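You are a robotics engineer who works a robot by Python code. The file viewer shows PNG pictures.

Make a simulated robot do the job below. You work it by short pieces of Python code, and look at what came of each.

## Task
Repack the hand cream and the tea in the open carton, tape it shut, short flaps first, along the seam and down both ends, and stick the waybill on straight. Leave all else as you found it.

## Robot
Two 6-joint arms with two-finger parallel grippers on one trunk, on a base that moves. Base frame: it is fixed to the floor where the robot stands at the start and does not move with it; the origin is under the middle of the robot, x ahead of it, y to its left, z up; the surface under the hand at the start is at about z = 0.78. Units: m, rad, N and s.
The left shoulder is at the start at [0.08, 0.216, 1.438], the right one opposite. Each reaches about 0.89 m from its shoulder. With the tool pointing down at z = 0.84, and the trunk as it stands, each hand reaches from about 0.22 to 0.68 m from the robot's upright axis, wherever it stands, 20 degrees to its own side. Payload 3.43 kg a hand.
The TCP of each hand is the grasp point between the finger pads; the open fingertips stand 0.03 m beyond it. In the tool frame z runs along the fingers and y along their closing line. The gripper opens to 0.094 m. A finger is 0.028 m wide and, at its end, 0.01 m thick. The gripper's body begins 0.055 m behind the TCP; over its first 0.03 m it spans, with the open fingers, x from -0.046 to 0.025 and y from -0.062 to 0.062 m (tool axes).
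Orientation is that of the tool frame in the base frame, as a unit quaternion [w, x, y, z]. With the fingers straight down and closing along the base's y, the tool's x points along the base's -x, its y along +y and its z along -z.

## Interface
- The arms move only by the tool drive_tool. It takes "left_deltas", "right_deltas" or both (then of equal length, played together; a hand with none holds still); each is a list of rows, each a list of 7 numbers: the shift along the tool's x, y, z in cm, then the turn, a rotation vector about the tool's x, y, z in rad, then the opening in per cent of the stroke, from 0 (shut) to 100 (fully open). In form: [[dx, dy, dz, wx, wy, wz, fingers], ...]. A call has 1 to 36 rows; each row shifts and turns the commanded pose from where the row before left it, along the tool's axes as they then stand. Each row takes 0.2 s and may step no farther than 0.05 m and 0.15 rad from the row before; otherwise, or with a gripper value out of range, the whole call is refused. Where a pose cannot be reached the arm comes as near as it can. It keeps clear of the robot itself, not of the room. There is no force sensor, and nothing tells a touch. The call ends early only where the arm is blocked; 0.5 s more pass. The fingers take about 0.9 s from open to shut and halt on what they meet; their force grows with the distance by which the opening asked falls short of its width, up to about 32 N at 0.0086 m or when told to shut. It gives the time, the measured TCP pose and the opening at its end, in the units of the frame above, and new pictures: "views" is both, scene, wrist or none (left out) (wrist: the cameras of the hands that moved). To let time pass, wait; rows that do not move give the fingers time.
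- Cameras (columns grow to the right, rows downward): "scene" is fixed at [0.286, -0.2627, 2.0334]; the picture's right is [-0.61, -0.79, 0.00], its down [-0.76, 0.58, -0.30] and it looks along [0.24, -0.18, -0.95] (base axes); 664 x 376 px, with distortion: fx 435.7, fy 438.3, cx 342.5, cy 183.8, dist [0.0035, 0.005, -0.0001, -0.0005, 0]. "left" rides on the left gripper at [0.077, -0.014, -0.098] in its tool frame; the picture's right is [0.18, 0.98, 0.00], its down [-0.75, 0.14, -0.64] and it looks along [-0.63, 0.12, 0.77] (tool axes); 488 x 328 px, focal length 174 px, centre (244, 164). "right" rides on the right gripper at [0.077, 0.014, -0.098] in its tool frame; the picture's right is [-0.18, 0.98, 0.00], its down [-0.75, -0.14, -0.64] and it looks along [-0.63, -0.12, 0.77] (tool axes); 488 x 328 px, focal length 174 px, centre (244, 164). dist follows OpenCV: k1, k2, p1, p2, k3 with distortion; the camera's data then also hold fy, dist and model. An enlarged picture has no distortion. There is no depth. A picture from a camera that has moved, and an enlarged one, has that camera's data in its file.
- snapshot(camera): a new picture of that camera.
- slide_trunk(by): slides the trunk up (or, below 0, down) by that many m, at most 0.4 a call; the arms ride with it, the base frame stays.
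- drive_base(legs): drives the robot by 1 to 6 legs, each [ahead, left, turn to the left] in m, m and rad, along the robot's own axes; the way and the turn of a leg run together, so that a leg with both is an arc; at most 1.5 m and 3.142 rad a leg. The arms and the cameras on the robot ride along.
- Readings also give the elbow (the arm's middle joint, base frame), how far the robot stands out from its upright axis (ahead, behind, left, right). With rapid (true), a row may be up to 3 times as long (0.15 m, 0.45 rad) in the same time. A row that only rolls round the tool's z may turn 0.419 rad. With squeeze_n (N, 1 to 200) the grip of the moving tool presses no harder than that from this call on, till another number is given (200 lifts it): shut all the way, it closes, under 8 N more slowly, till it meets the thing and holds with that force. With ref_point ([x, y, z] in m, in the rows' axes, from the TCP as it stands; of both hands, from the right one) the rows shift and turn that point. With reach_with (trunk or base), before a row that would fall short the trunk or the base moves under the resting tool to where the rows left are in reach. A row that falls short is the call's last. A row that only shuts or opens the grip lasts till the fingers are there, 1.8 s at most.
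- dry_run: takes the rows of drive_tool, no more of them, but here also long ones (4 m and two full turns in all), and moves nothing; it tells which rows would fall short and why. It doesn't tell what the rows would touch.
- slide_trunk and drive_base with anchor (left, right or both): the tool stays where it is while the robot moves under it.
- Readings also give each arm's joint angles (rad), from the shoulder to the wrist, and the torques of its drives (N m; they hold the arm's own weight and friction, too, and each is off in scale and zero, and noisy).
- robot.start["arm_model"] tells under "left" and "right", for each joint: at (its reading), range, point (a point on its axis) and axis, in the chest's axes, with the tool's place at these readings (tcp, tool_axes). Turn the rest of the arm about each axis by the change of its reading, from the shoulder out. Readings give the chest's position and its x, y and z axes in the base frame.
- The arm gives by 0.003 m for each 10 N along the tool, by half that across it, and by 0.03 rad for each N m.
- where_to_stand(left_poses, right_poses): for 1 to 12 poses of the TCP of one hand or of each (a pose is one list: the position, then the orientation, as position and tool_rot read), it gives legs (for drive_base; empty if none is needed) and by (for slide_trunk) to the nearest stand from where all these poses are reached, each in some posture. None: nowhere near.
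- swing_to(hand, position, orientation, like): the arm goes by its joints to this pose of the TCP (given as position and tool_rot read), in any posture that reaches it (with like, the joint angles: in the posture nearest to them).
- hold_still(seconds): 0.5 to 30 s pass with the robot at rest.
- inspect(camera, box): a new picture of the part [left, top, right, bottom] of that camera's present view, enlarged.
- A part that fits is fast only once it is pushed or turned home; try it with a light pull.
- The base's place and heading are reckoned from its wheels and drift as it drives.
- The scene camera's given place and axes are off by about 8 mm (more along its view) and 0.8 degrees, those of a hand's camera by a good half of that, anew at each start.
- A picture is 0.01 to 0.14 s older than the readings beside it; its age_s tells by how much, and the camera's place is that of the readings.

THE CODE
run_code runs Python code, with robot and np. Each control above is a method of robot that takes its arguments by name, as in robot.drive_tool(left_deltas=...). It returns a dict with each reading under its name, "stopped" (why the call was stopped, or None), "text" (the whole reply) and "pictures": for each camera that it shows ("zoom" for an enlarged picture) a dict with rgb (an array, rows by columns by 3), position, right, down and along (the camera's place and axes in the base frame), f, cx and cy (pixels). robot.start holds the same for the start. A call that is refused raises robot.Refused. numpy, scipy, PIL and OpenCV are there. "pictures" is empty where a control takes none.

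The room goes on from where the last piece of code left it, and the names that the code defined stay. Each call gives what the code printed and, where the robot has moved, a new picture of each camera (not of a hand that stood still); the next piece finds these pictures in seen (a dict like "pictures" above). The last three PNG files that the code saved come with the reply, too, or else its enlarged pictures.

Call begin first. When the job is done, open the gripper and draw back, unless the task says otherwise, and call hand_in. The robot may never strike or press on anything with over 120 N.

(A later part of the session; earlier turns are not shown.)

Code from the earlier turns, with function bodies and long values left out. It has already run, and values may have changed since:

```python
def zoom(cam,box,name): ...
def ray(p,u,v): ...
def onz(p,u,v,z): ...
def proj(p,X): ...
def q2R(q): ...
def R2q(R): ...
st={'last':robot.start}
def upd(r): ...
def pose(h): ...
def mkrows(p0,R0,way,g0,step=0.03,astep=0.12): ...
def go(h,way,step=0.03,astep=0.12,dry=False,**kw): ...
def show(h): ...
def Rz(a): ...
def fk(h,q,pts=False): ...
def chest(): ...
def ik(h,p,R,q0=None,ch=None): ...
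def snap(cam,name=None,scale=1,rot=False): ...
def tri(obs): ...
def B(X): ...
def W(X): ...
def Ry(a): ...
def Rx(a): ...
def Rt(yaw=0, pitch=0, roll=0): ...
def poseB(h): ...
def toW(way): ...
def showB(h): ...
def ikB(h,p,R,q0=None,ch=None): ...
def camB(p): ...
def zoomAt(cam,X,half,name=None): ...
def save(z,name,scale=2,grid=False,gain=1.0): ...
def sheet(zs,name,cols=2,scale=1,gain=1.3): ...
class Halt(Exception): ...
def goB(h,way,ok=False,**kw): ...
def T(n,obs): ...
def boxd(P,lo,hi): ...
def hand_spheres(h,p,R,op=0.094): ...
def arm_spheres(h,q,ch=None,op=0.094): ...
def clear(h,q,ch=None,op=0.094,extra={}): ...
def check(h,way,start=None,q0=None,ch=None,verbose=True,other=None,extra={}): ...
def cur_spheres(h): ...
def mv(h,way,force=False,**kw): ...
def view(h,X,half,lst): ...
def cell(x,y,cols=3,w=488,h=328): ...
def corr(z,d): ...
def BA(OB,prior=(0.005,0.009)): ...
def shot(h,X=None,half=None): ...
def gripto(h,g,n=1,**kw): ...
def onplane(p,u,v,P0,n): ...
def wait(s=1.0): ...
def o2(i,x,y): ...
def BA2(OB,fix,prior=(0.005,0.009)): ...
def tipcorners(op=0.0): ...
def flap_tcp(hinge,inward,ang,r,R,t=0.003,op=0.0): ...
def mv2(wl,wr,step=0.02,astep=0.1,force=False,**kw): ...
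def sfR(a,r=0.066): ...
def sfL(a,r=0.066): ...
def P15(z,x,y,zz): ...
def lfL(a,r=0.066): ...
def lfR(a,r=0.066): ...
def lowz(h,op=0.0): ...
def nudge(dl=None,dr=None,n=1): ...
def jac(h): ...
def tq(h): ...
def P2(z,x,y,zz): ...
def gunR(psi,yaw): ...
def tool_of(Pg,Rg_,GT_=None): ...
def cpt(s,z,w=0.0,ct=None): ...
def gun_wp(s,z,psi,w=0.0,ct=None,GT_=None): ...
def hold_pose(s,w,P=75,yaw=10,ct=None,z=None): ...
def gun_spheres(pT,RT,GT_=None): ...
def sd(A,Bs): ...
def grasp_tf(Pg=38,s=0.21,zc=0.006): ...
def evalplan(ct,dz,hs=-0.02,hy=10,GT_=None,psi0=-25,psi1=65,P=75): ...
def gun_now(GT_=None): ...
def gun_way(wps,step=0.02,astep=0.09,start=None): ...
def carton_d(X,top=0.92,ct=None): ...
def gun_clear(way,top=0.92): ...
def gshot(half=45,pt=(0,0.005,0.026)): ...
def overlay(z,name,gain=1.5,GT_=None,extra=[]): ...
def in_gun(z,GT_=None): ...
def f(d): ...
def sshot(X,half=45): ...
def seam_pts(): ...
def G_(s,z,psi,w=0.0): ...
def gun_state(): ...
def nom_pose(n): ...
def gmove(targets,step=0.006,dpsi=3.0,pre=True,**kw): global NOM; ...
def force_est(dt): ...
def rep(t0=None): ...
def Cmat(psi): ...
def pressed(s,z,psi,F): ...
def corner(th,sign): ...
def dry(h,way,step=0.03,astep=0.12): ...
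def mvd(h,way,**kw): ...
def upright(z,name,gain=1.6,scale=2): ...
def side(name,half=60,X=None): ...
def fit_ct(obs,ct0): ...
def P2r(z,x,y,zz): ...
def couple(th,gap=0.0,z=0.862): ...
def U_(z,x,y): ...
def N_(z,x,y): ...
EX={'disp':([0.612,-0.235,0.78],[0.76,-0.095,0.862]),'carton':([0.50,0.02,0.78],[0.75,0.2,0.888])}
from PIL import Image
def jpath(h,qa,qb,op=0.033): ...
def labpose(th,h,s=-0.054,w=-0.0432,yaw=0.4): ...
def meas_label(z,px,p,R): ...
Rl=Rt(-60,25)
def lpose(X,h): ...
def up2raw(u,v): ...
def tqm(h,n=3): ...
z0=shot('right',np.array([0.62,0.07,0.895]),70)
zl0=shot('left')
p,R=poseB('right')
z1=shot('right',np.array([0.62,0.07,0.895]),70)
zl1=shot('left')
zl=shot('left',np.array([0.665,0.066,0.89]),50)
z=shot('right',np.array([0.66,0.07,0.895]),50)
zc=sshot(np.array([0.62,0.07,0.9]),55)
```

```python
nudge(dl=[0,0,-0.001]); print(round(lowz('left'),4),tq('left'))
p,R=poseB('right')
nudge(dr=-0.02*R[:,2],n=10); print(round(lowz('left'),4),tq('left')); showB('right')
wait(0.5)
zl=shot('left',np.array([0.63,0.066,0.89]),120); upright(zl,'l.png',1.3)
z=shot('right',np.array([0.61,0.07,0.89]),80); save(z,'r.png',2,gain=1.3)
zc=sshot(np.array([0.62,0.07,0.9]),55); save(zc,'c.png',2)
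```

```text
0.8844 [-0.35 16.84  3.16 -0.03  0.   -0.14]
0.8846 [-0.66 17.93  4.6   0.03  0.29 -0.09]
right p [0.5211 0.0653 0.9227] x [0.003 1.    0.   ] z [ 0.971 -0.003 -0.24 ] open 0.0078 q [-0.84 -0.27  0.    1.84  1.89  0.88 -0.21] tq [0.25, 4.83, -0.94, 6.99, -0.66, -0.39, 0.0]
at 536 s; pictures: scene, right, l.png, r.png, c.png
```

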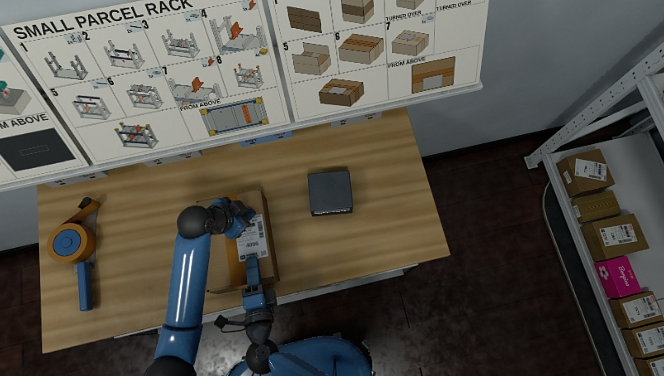

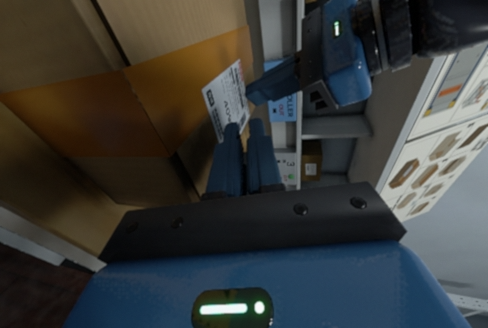

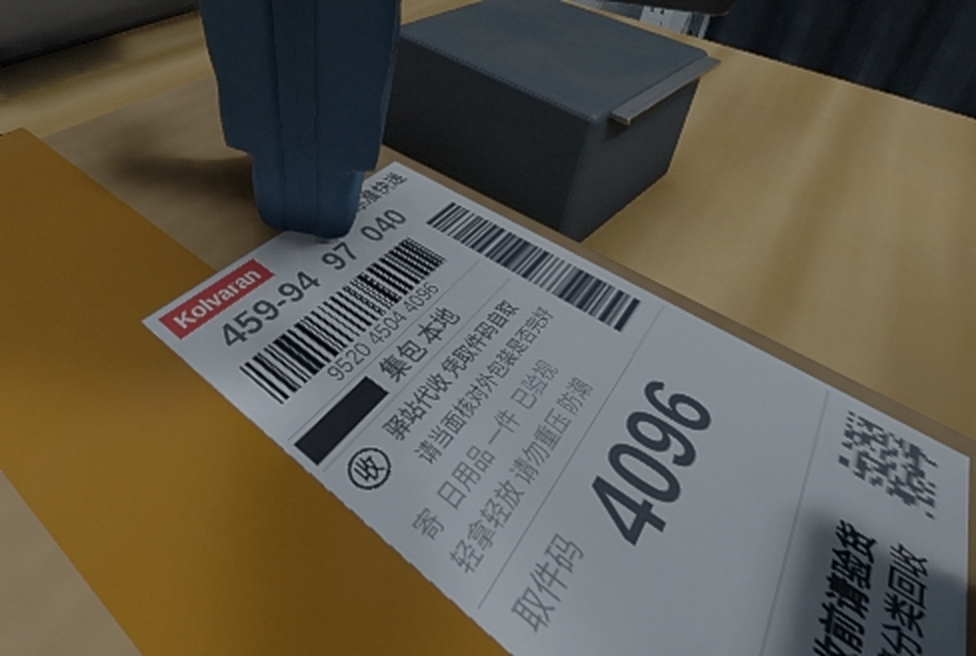

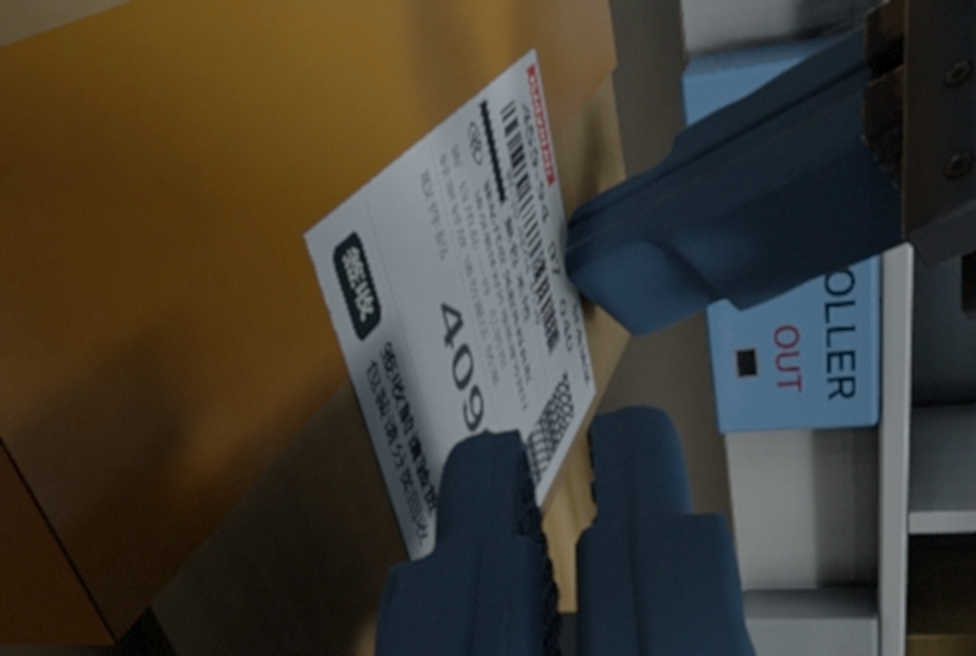

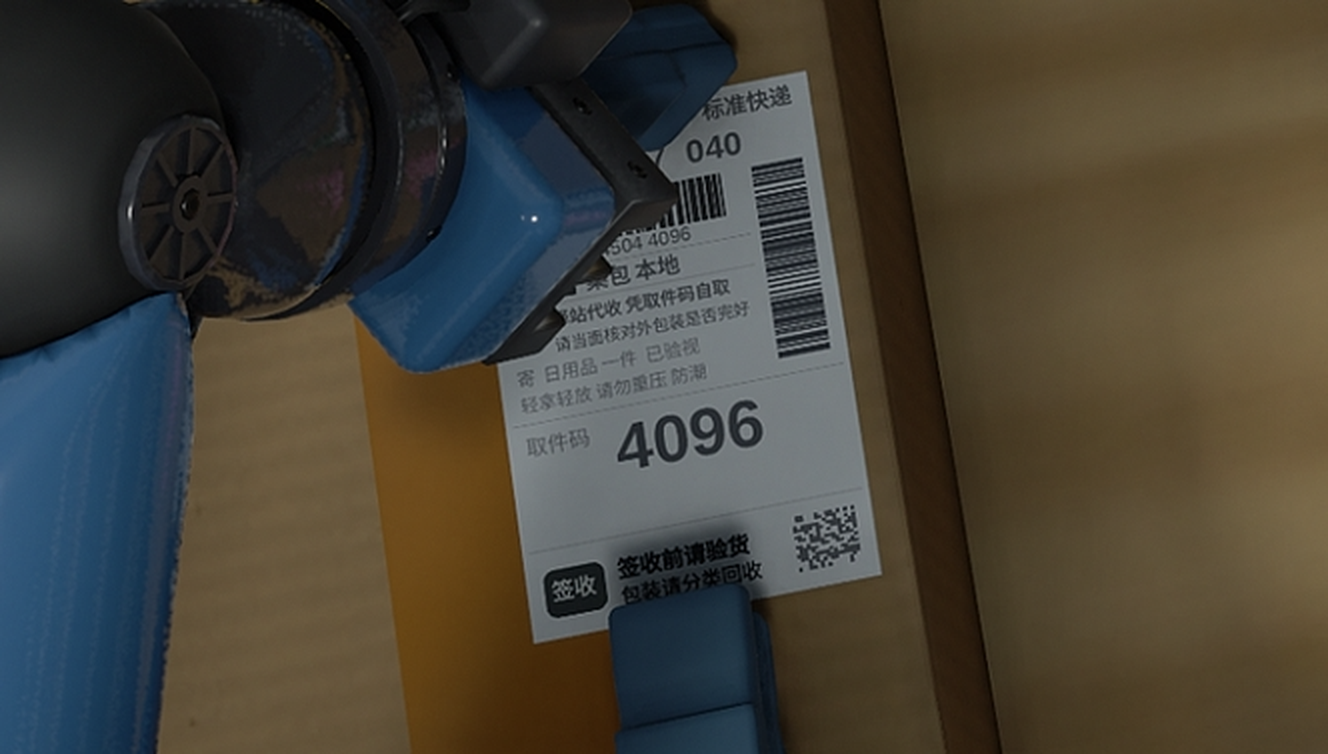

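```python
p,R=poseB('right')
mvd('right',[(p+[0,-0.01,0.05],R,9),(np.array([0.53,-0.06,0.98]),Rt(-2,82,90),9)],step=0.02)
nudge(dl=[0,0,0.008],n=2)
def press_at(X,Rl,lowcmd=0.8800,hold=0.6,hover=0.012):
    Et=np.array([0.014,0,0.03])
    tgt=np.array([X[0],X[1],0.886+hover])-Rl@Et
    way=[(tgt,Rl,0)]
    err,mar,mn,q=check('left',way,other=cur_spheres('right'),verbose=False)
    assert err<0.002 and mn['shelf']>0.03 and mn['other']>0.01,(err,mn)
    goB('left',way,step=0.02)
    t0=tq('left'); l0=lowz('left')
    nudge(dl=[0,0,0.8875-l0],n=2)
    nudge(dl=[0,0,lowcmd-0.8875],n=3)
    wait(hold); t1=tq('left'); l1=lowz('left')
    print('press',np.round(X[:2],3),'low',round(l1,4),'dtq',(t1-t0).round(2))
    nudge(dl=[0,0,0.886+hover-lowcmd],n=2)
press_at(cpt(0.008,0.886,-0.0445),Rl,0.881)
zl=shot('left',np.array([0.63,0.066,0.89]),120); upright(zl,'l.png',1.3)
```

```text
right p [ 0.5304 -0.0602  0.979 ] x [ 0.037  0.999 -0.001] z [ 0.99  -0.037 -0.138] open 0.0078 q [-0.39 -0.47  0.    2.09  1.98  0.48 -0.4 ] tq [-0.27, 1.32, -1.11, 7.82, -0.36, -0.57, 0.04]
press [0.615 0.065] low 0.8842 dtq [ 0.49 -3.91 -3.78 -0.52  0.   -0.02]
at 544 s; pictures: scene, right, left, l.png
```

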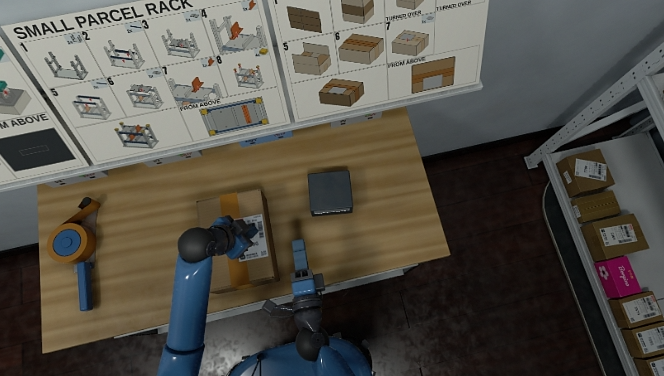

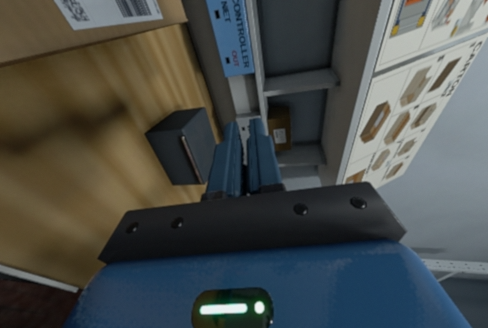

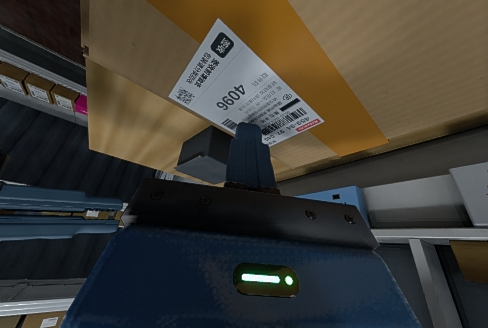

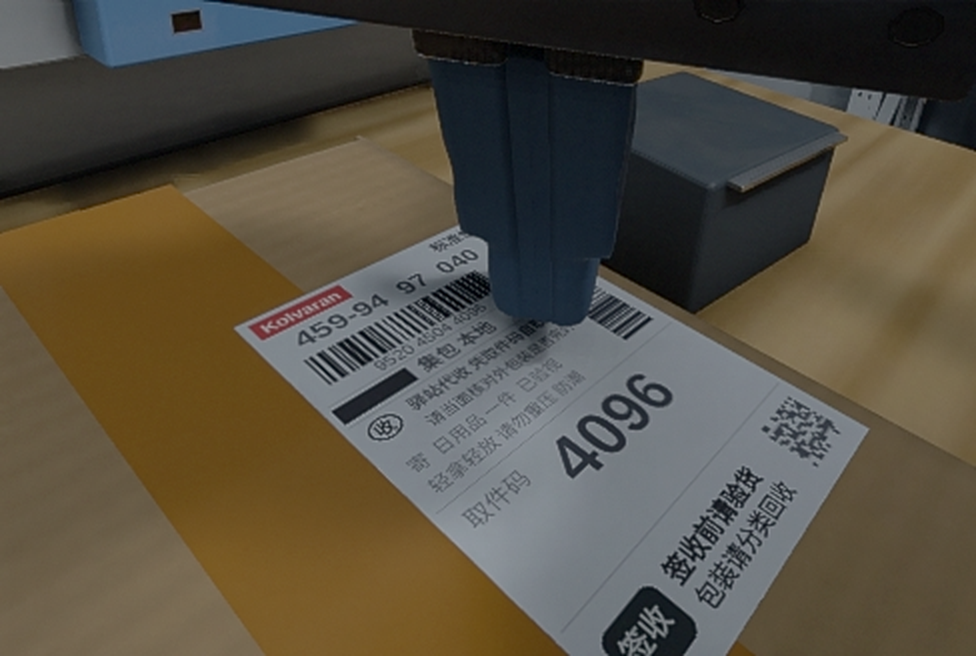

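```python
for ds,dw in [(0.043,0),(0.043,0.025),(0,0.025),(-0.043,0.025),(-0.043,0),(-0.043,-0.025),(0,-0.025),(0.043,-0.025)]:
    press_at(cpt(0.009+ds,0.886,-0.0445+dw),Rl,0.881,hold=0.6)
p,R=poseB('left')
mvd('left',[(p+[0,0.02,0.03],Rl,0),(np.array([0.60,0.26,0.97]),Rt(-30,25),0)],step=0.025)
zc=sshot(np.array([0.62,0.09,0.886]),90); save(zc,'c.png',2)
```

```text
press [0.571 0.065] low 0.8844 dtq [ 0.64 -3.22 -1.98 -0.67 -0.32 -0.03]
press [0.571 0.09 ] low 0.8837 dtq [ 0.58 -2.86 -1.95 -0.19 -0.22 -0.01]
press [0.614 0.09 ] low 0.8839 dtq [ 0.61 -3.28 -3.21 -0.36 -0.5  -0.1 ]
press [0.657 0.089] low 0.8842 dtq [ 0.71 -2.68 -2.38 -0.25 -0.19 -0.04]
press [0.657 0.064] low 0.8843 dtq [-0.61 -3.61 -3.24 -0.49 -0.26  0.03]
press [0.657 0.039] low 0.8841 dtq [-0.81 -6.72 -3.59 -0.48 -0.81  0.02]
press [0.614 0.04 ] low 0.8856 dtq [ 0.78 -4.54 -3.36 -0.99 -0.45 -0.09]
press [0.571 0.04 ] low 0.8846 dtq [-0.32 -5.22 -3.29 -0.56 -0.46  0.  ]
left p [0.5986 0.2592 0.97  ] x [-0.788  0.45  -0.42 ] z [ 0.364 -0.21  -0.907] open 0.0 q [-0.02  0.15  0.    1.99  0.22 -1.76 -0.44] tq [-0.81, 13.32, -0.56, 5.42, 0.02, 0.43, -0.09]
at 579 s; pictures: scene, left, c.png
```

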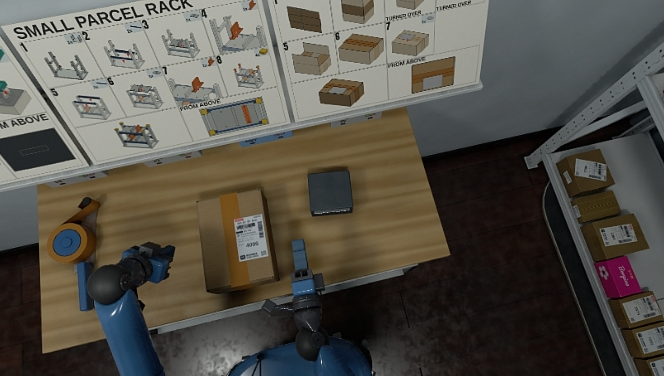

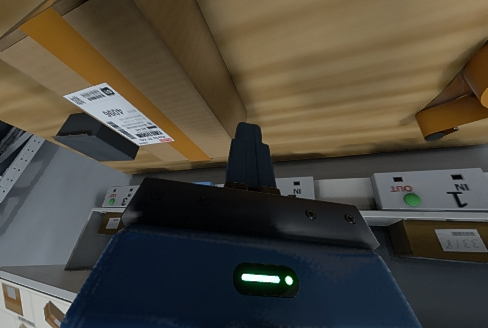

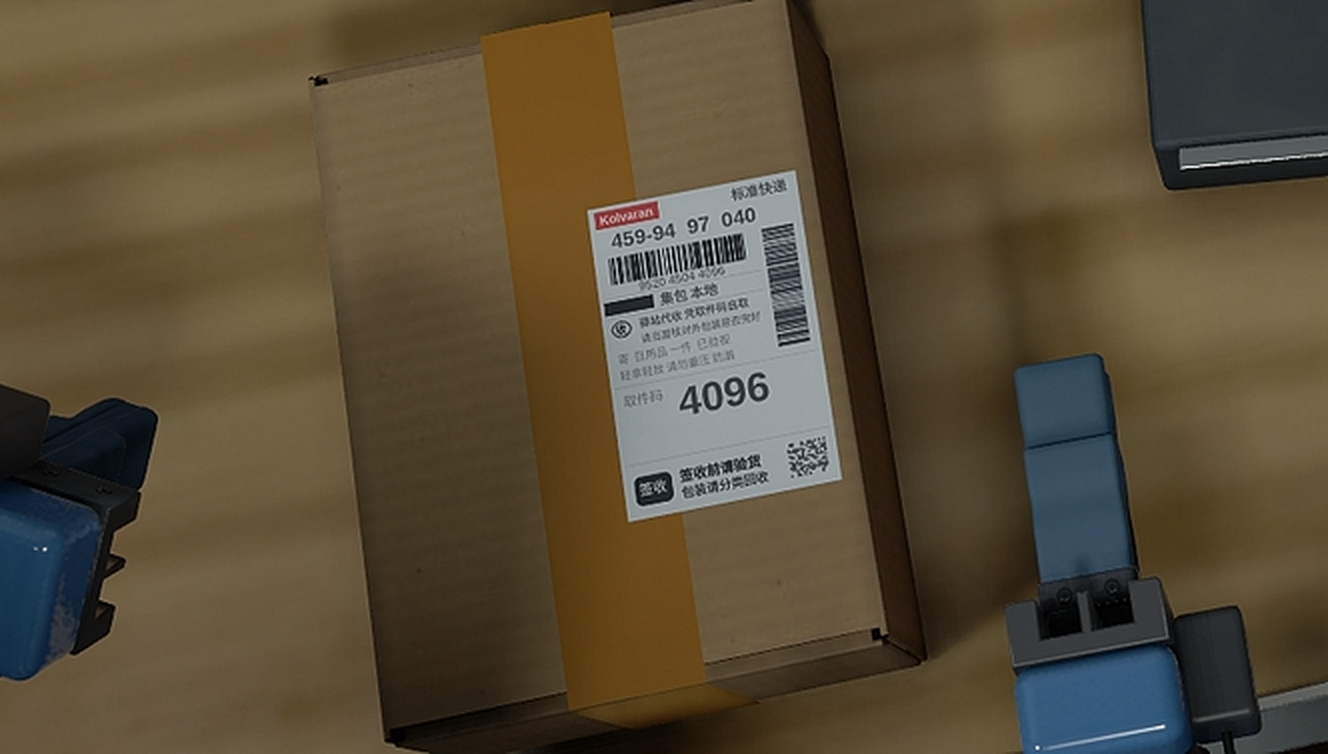

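```python
def rel(z,lab,car):
    L={k:onz(z,u/2,v/2,0.886) for k,(u,v) in lab.items()}; C={k:onz(z,u/2,v/2,0.886) for k,(u,v) in car.items()}
    ax=(L['FL']+L['FR']-L['NL']-L['NR']); la=np.degrees(np.arctan2(ax[1],ax[0]))
    ax=(C['FL']-C['NL'])+(C['R1']-C['NR']); ca=np.degrees(np.arctan2(ax[1],ax[0]))
    lc=sum(L.values())/4
    Rc=Rz(np.radians(ca))
    print('label yaw %.2f carton yaw %.2f'%(la,ca),'label centre',lc.round(4),'rel NR',(Rc.T@(lc-C['NR'])).round(4),'carton NR',C['NR'].round(4),'NL',C['NL'].round(4),'FL',C['FL'].round(4))
rel(zc,{'FL':(587,210),'FR':(795,170),'NR':(843,480),'NL':(628,521)},{'FL':(308,78),'NL':(385,741),'R1':(787,8),'NR':(888,638)})
zc0=zc
X=cpt(0.02,0.886,-0.040); Et=np.array([0.014,0,0.03])
mvd('left',[(np.array([X[0],X[1]+0.05,0.92])-Rl@Et,Rl,0),(np.array([X[0],X[1],0.896])-Rl@Et,Rl,0)],step=0.025)
t0=tq('left'); l0=lowz('left')
nudge(dl=[0,0,0.8875-l0],n=2); nudge(dl=[0,0,0.8828-0.8875],n=3); wait(0.5)
print(round(lowz('left'),4),(tq('left')-t0).round(2),poseB('left')[0].round(4))
za=shot('left',np.array([0.60,0.066,0.886]),100)
nudge(dl=[0.008,0,0],n=6); wait(0.5)
print(round(lowz('left'),4),(tq('left')-t0).round(2),poseB('left')[0].round(4))
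zb=shot('left',np.array([0.60,0.066,0.886]),100)
nudge(dl=[0,0,0.015],n=3)
p,R=poseB('left')
mvd('left',[(p+[0,0.02,0.03],Rl,0),(np.array([0.60,0.26,0.97]),Rt(-30,25),0)],step=0.025)
zc=sshot(np.array([0.62,0.09,0.886]),90); save(zc,'c.png',2)
sheet([za,zb],'s.png',2,1.4)
```

```text
label yaw -1.03 carton yaw -0.70 label centre [0.6175 0.0658 0.886 ] rel NR [0.1155 0.0447 0.    ] carton NR [0.5015 0.0226 0.886 ] NL [0.5046 0.1984 0.886 ] FL [0.7467 0.1956 0.886 ]
left p [0.6043 0.0701 0.9286] x [-0.449  0.788 -0.42 ] z [ 0.214 -0.362 -0.907] open 0.0 q [-0.39  0.28  0.    1.68  0.26 -1.6  -0.62] tq [-0.03, 16.11, -0.67, 5.77, 0.24, 0.42, -0.12]
0.8855 [-0.47 -2.84 -2.54 -0.38 -0.4   0.06] [0.6046 0.0707 0.9187]
0.8854 [-0.44  0.08 -1.1  -0.25  0.03  0.05] [0.6138 0.0706 0.9185]
left p [0.5976 0.2635 0.9669] x [-0.789  0.449 -0.419] z [ 0.362 -0.212 -0.908] open 0.0 q [-0.01  0.14  0.    1.99  0.22 -1.75 -0.44] tq [-1.09, 14.03, -0.61, 5.26, 0.03, 0.31, -0.01]
at 588 s; pictures: scene, left, c.png, s.png
```

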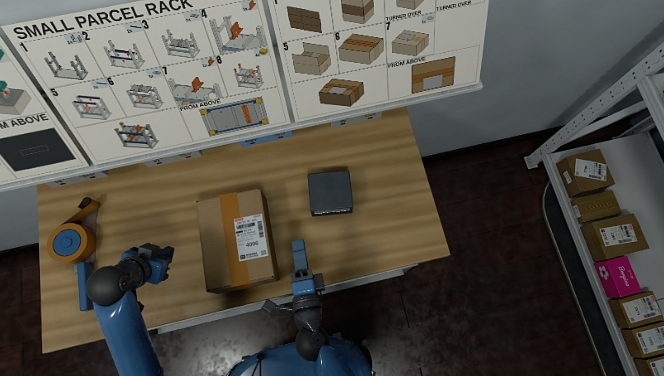

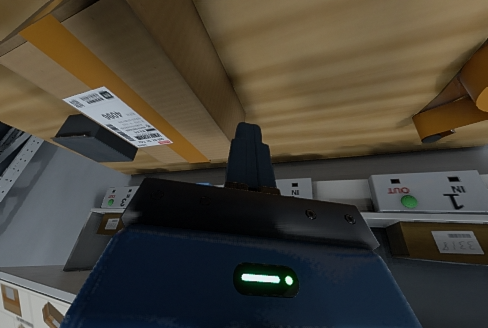

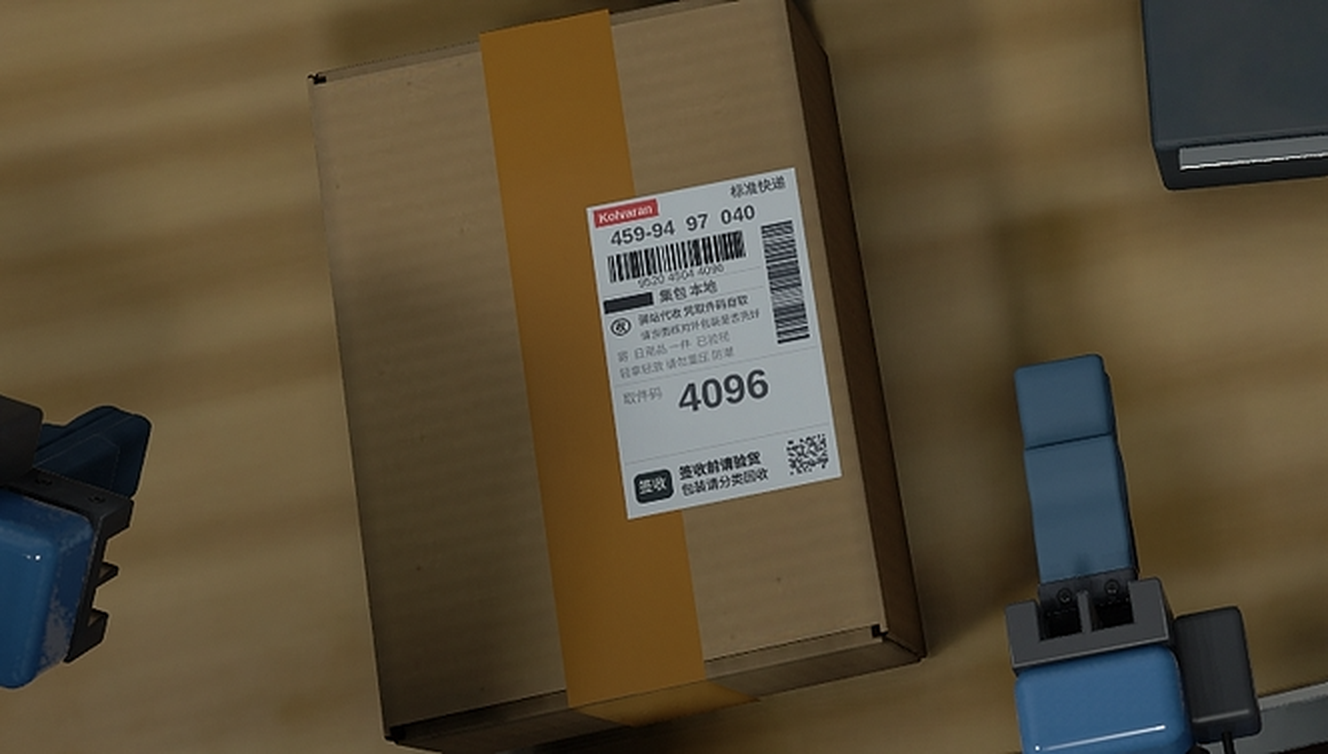

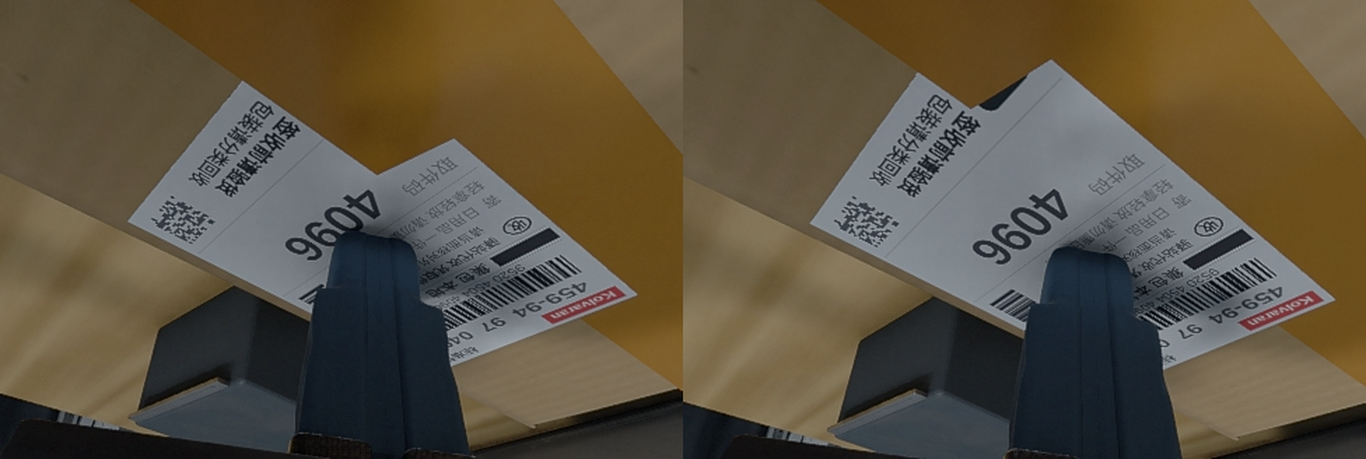

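```python
Rp=Rt(-0.7,35)
gripto('left',100)
way=[(np.array([0.50,0.25,0.96]),Rp,100),(np.array([0.455,0.16,0.94]),Rp,100),(np.array([0.455,0.1105,0.90]),Rp,100),(np.array([0.46,0.1105,0.85]),Rp,100)]
EX['carton']=([0.502,0.02,0.78],[0.75,0.2,0.888])
check('left',way,other=cur_spheres('right'),extra=EX)
dry('left',way+[(np.array([0.52,0.11,0.85]),Rp,100)])
mvd('left',way,step=0.025)
zl=shot('left'); upright(zl,'l.png',1.3)
```

```text
left opening 0.0941
check left err 0.0000 margin 0.24 jump 0.19 {'shelf': 0.203, 'rack': 0.254, 'bench': 0.04, 'disp': 0.197, 'carton': 0.015, 'other': 0.001} qend [-0.79 -0.23  0.    1.95 -0.43 -1.28  0.8 ]
left p [0.4593 0.1086 0.8507] x [-0.817  0.018 -0.577] z [ 0.577 -0.011 -0.817] open 0.0941 q [-0.8  -0.23  0.    1.95 -0.43 -1.28  0.79] tq [-0.91, 6.47, -0.58, 5.7, -0.51, 0.5, -0.06]
at 593 s; pictures: scene, left, l.png
```

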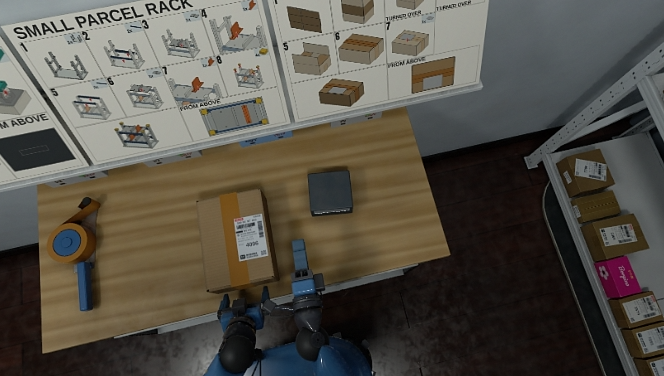

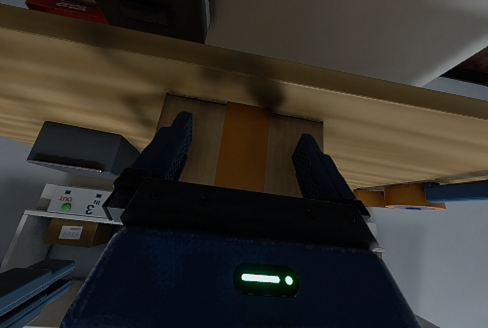

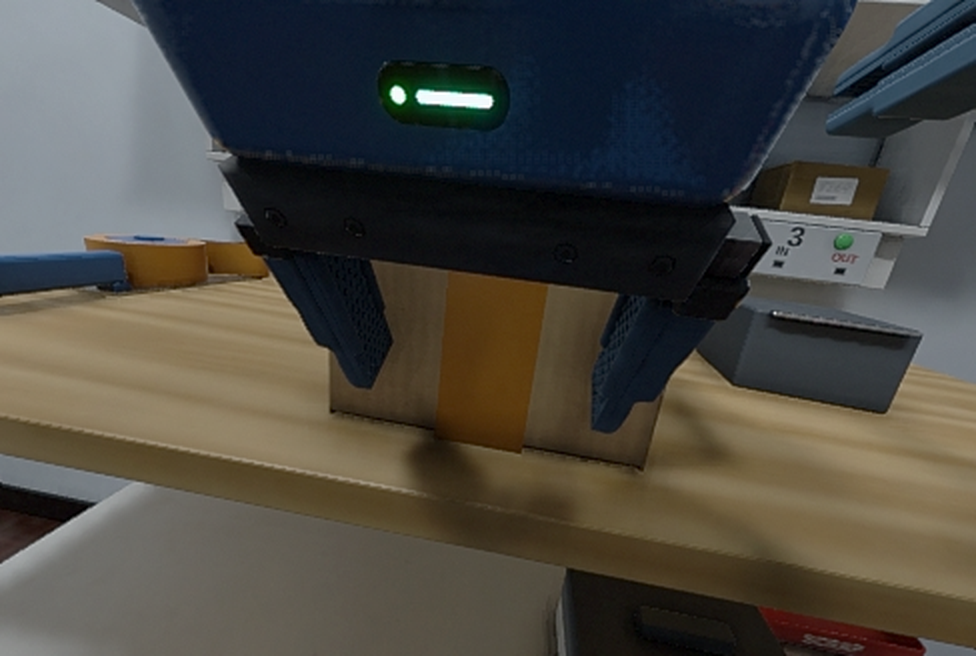

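```python
p,R=poseB('right')
nudge(dr=[0,-0.04,0.0],n=4); showB('right')
print(check('left',[(np.array([0.515,0.1095,0.85]),Rp,100)],other=cur_spheres('right'))[2])
mvd('left',[(np.array([0.515,0.1095,0.85]),Rp,100)],step=0.004)
mvd('left',[(np.array([0.48,0.1105,0.855]),Rp,100)],step=0.015)
zl=shot('left'); upright(zl,'l.png',1.3)
zc=sshot(np.array([0.66,0.09,0.886]),100); save(zc,'c.png',2)
```

```text
right p [ 0.5315 -0.1     0.9787] x [ 0.037  0.999 -0.001] z [ 0.99  -0.037 -0.138] open 0.0078 q [-0.18 -0.5   0.    2.1   2.23  0.29 -0.65] tq [-0.01, 1.5, -0.83, 7.26, -0.16, -0.95, 0.0]
check left err 0.0000 margin 0.67 jump 0.07 {'shelf': 0.34, 'rack': 0.33, 'bench': 0.039, 'other': 0.044} qend [-0.67 -0.11  0.    1.84 -0.37 -1.24  0.68]
{'shelf': 0.33980993185634434, 'rack': 0.3295239983269526, 'bench': 0.03935901108850671, 'other': 0.04352890294234417}
left p [0.5151 0.1095 0.8487] x [-0.819  0.005 -0.574] z [ 0.574 -0.003 -0.819] open 0.0941 q [-0.68 -0.11  0.    1.83 -0.38 -1.24  0.69] tq [-0.39, 10.08, -0.64, 5.87, -0.67, 0.58, 0.0]
left p [0.4814 0.1129 0.8563] x [-0.817  0.012 -0.576] z [ 0.576 -0.007 -0.817] open 0.0941 q [-0.74 -0.18  0.    1.93 -0.4  -1.28  0.74] tq [-0.69, 7.87, -0.74, 5.92, -0.56, 0.35, -0.04]
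at 599 s; pictures: scene, right, left, l.png, c.png
```

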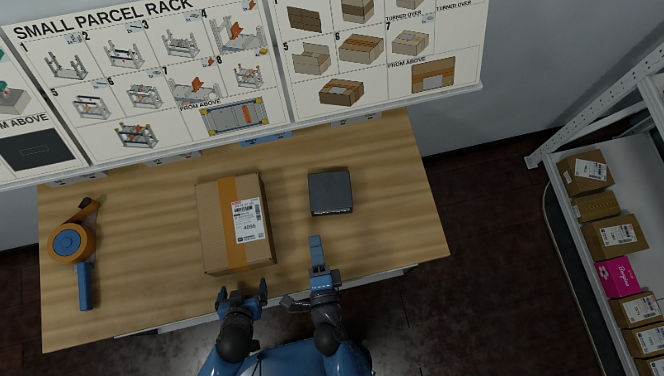

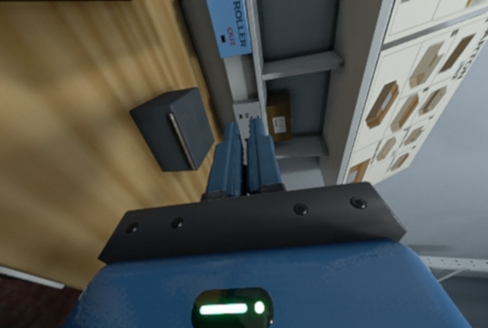

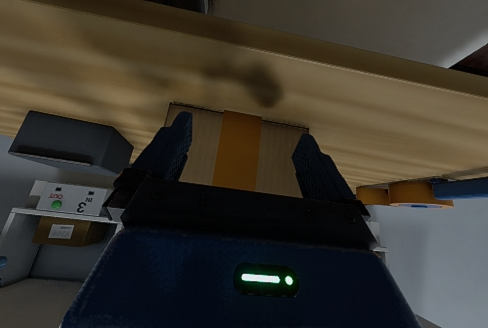

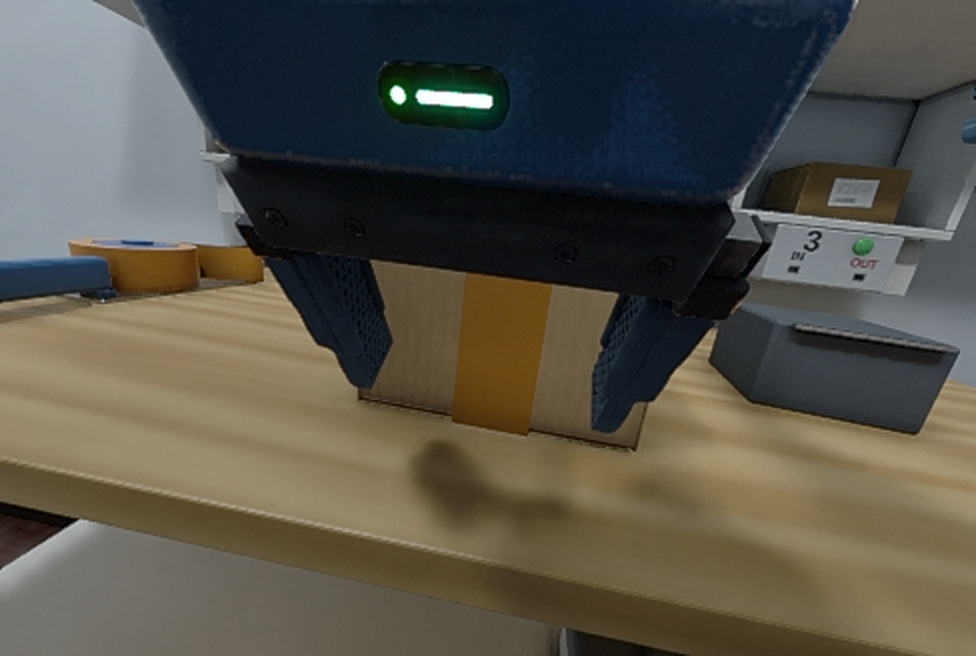

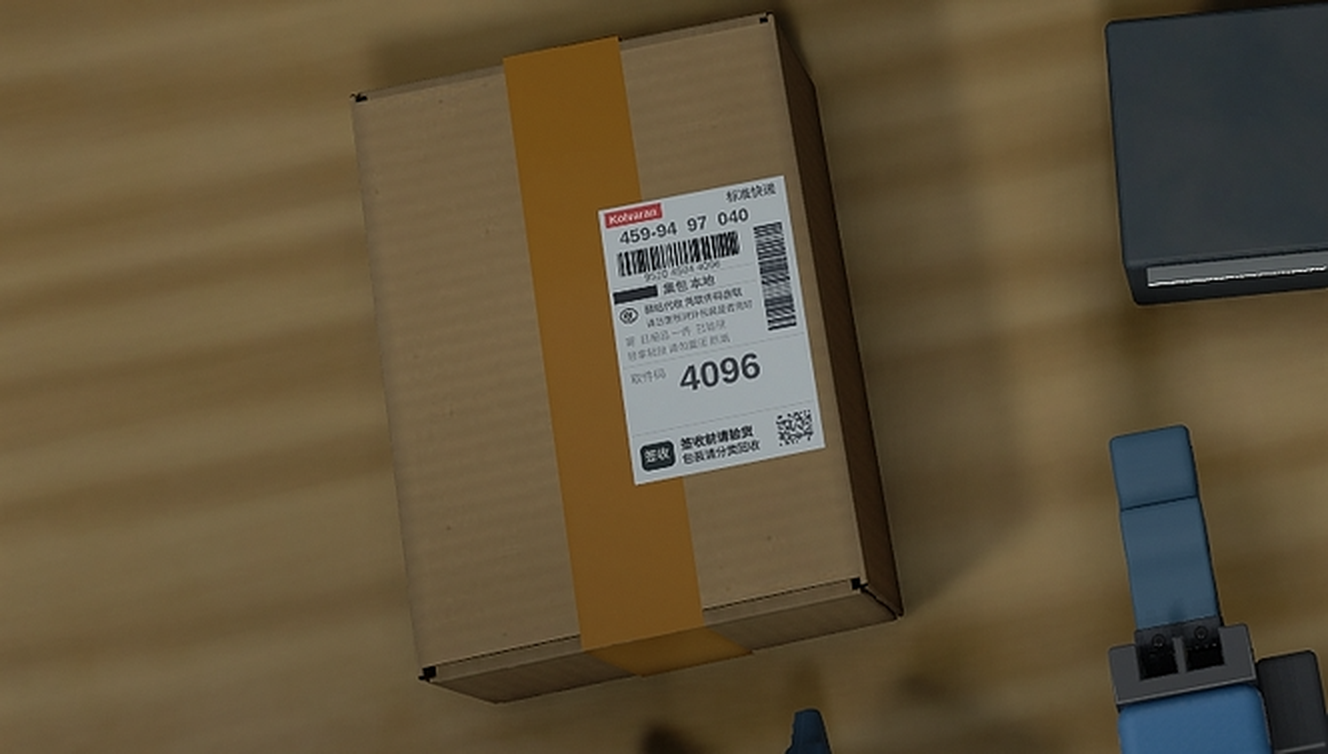

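```python
rel(zc,{'FL':(598,211),'FR':(783,176),'NR':(824,448),'NL':(635,485)},{'FL':(351,96),'NL':(419,680),'R1':(773,14),'NR':(864,586)})
mvd('left',[(np.array([0.47,0.17,0.92]),Rp,100),(np.array([0.47,0.30,0.98]),Rt(0,35),100)],step=0.025)
p,R=poseB('right')
mvd('right',[(np.array([0.50,-0.11,1.02]),R,100)],step=0.02)
wait(2.0)
p=robot.snapshot(camera='scene')
Image.fromarray(p['pictures']['scene']['rgb']).resize((1328,752),Image.LANCZOS).save('sc.png')
Image.fromarray(robot.start['pictures']['scene']['rgb']).resize((1328,752),Image.LANCZOS).save('start.png')
zc=sshot(np.array([0.66,0.09,0.886]),100); save(zc,'c.png',2)
print(st['last']['left_opening'],st['last']['right_opening'])
```

```text
label yaw -1.05 carton yaw -0.72 label centre [0.665  0.0656 0.886 ] rel NR [0.1148 0.0445 0.    ] carton NR [0.5497 0.0226 0.886 ] NL [0.5512 0.1977 0.886 ] FL [0.7936 0.1949 0.886 ]
left p [0.4685 0.2967 0.9775] x [-0.824 -0.001 -0.566] z [ 0.566 -0.006 -0.824] open 0.0941 q [-0.04 -0.34  0.    2.45 -0.   -1.51  0.02] tq [-0.92, 4.18, -0.69, 5.45, -0.18, 0.78, -0.04]
right p [ 0.5006 -0.1103  1.022 ] x [ 0.036  0.999 -0.001] z [ 0.989 -0.036 -0.143] open 0.0935 q [-0.15 -0.6   0.    2.3   2.5   0.34 -0.92] tq [0.37, -0.35, -1.04, 7.61, -0.21, -1.18, 0.05]
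0.0941 0.0935
at 605 s; pictures: scene, right, left, sc.png, start.png, c.png
```

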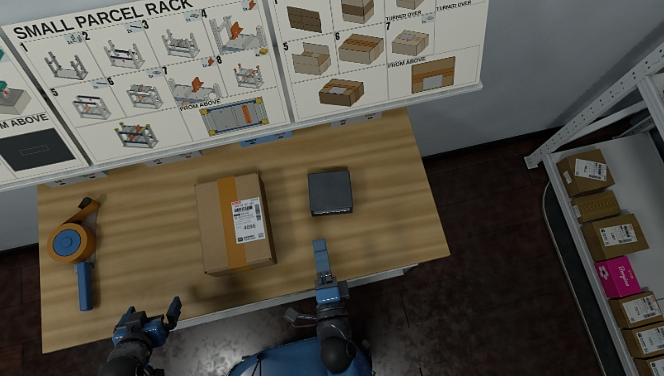

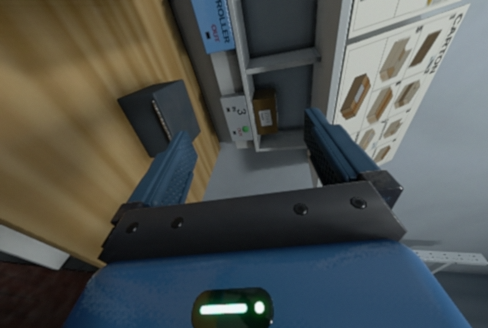

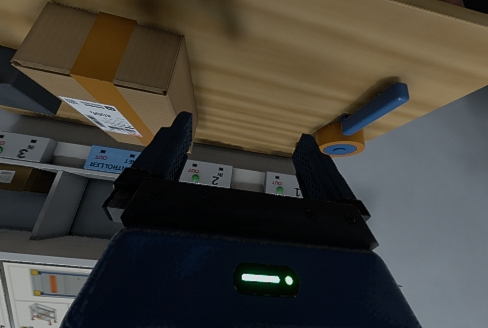

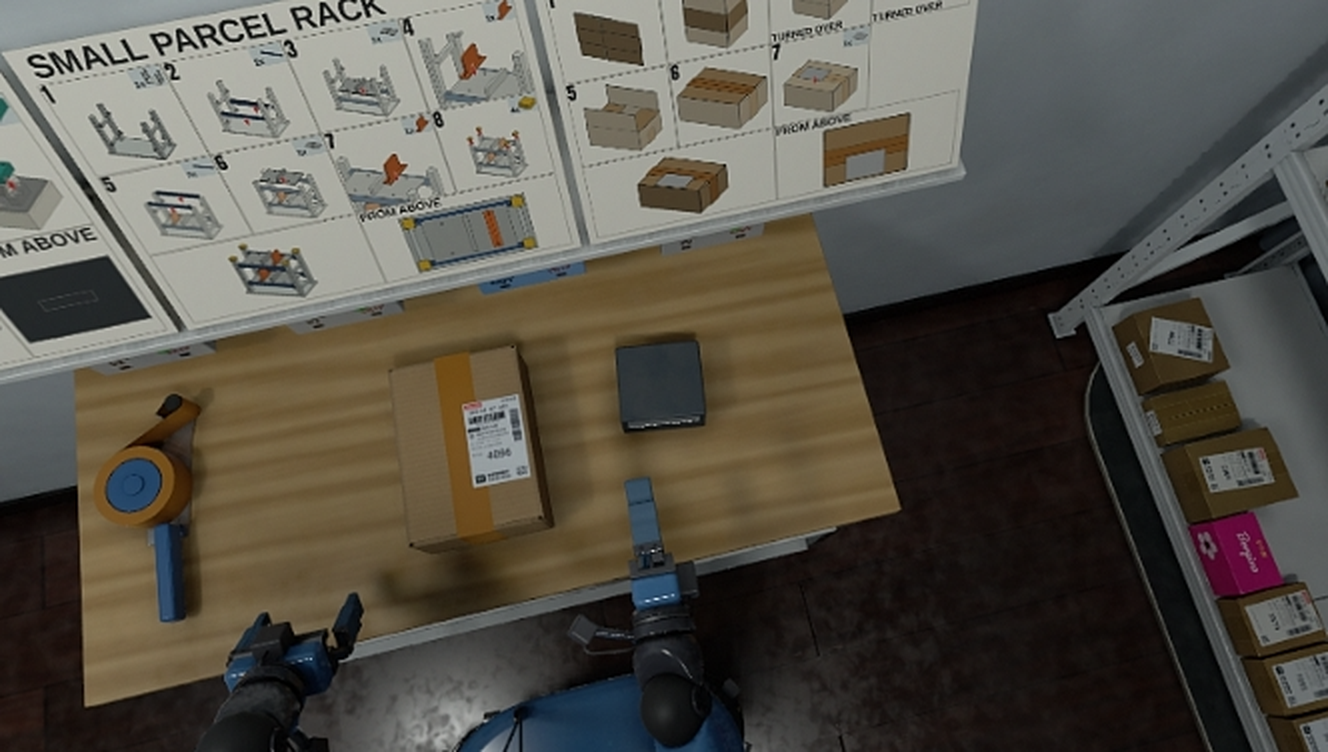

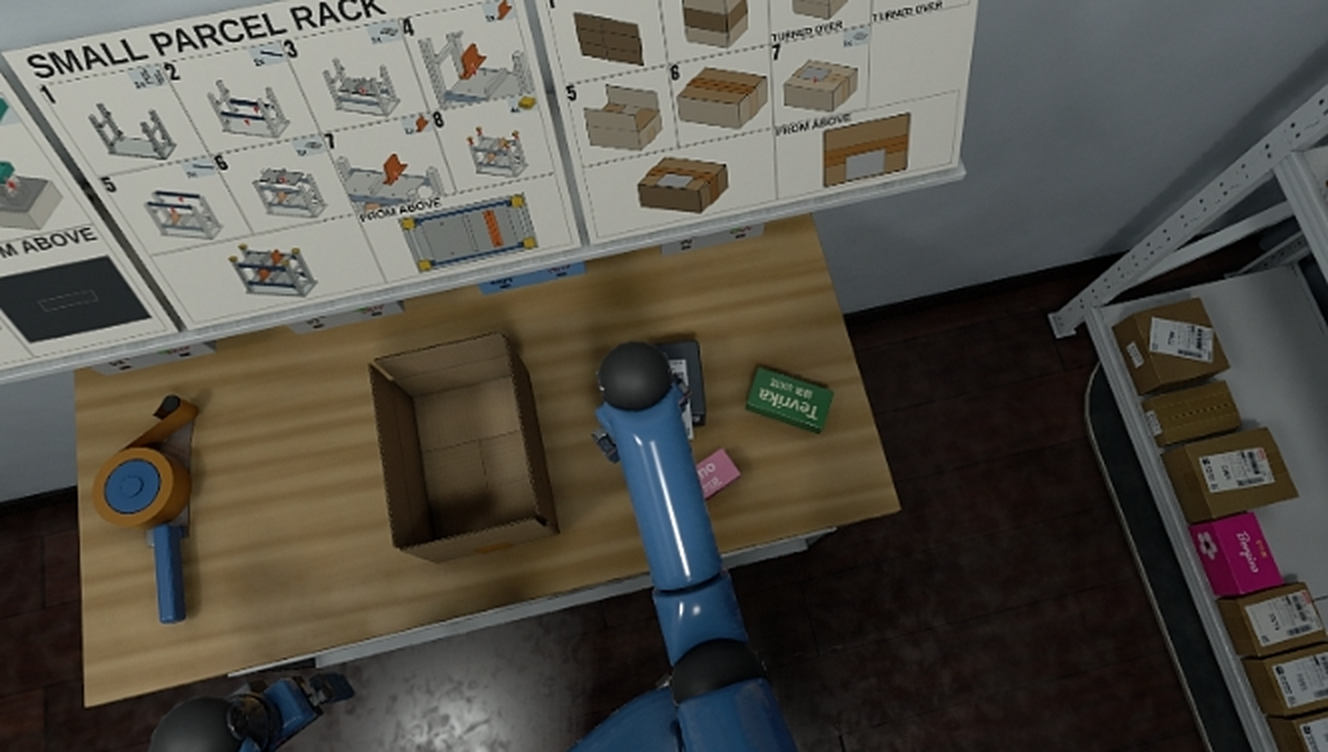

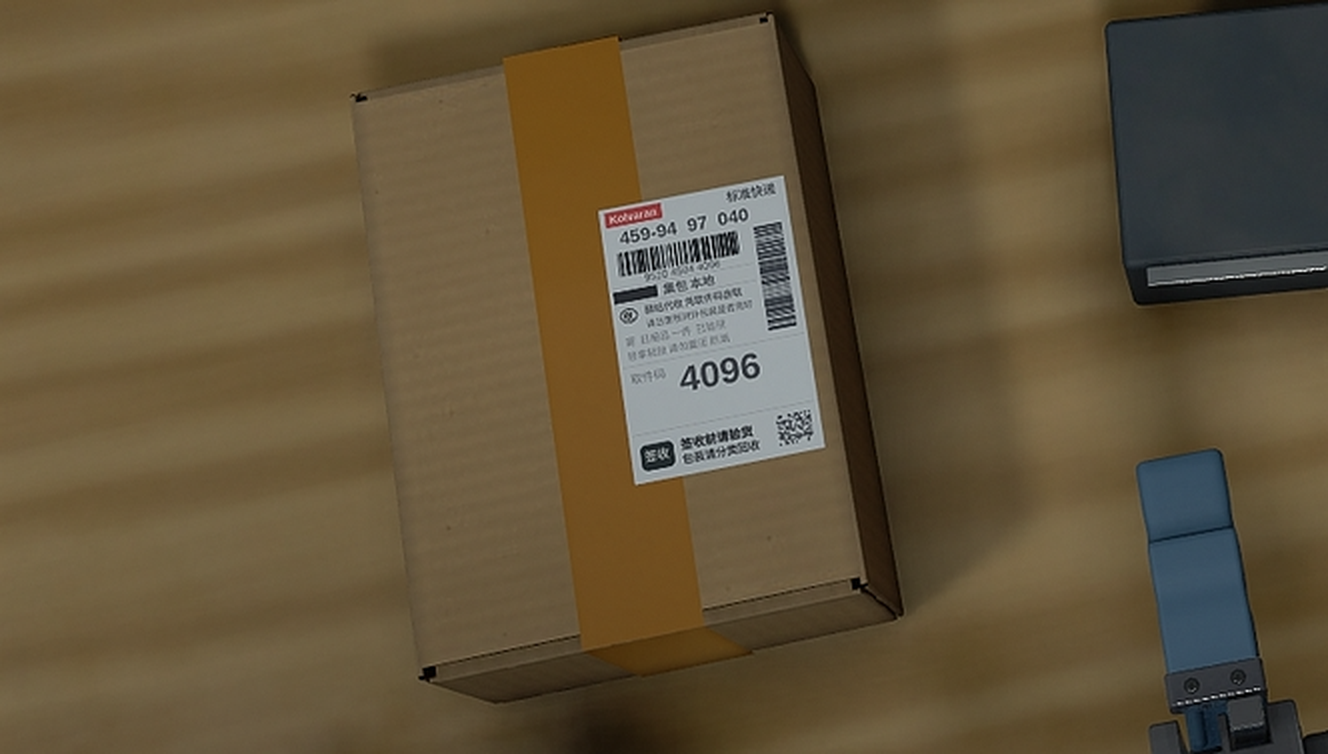

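Request:
hand_in()

```text
Handed in.
```

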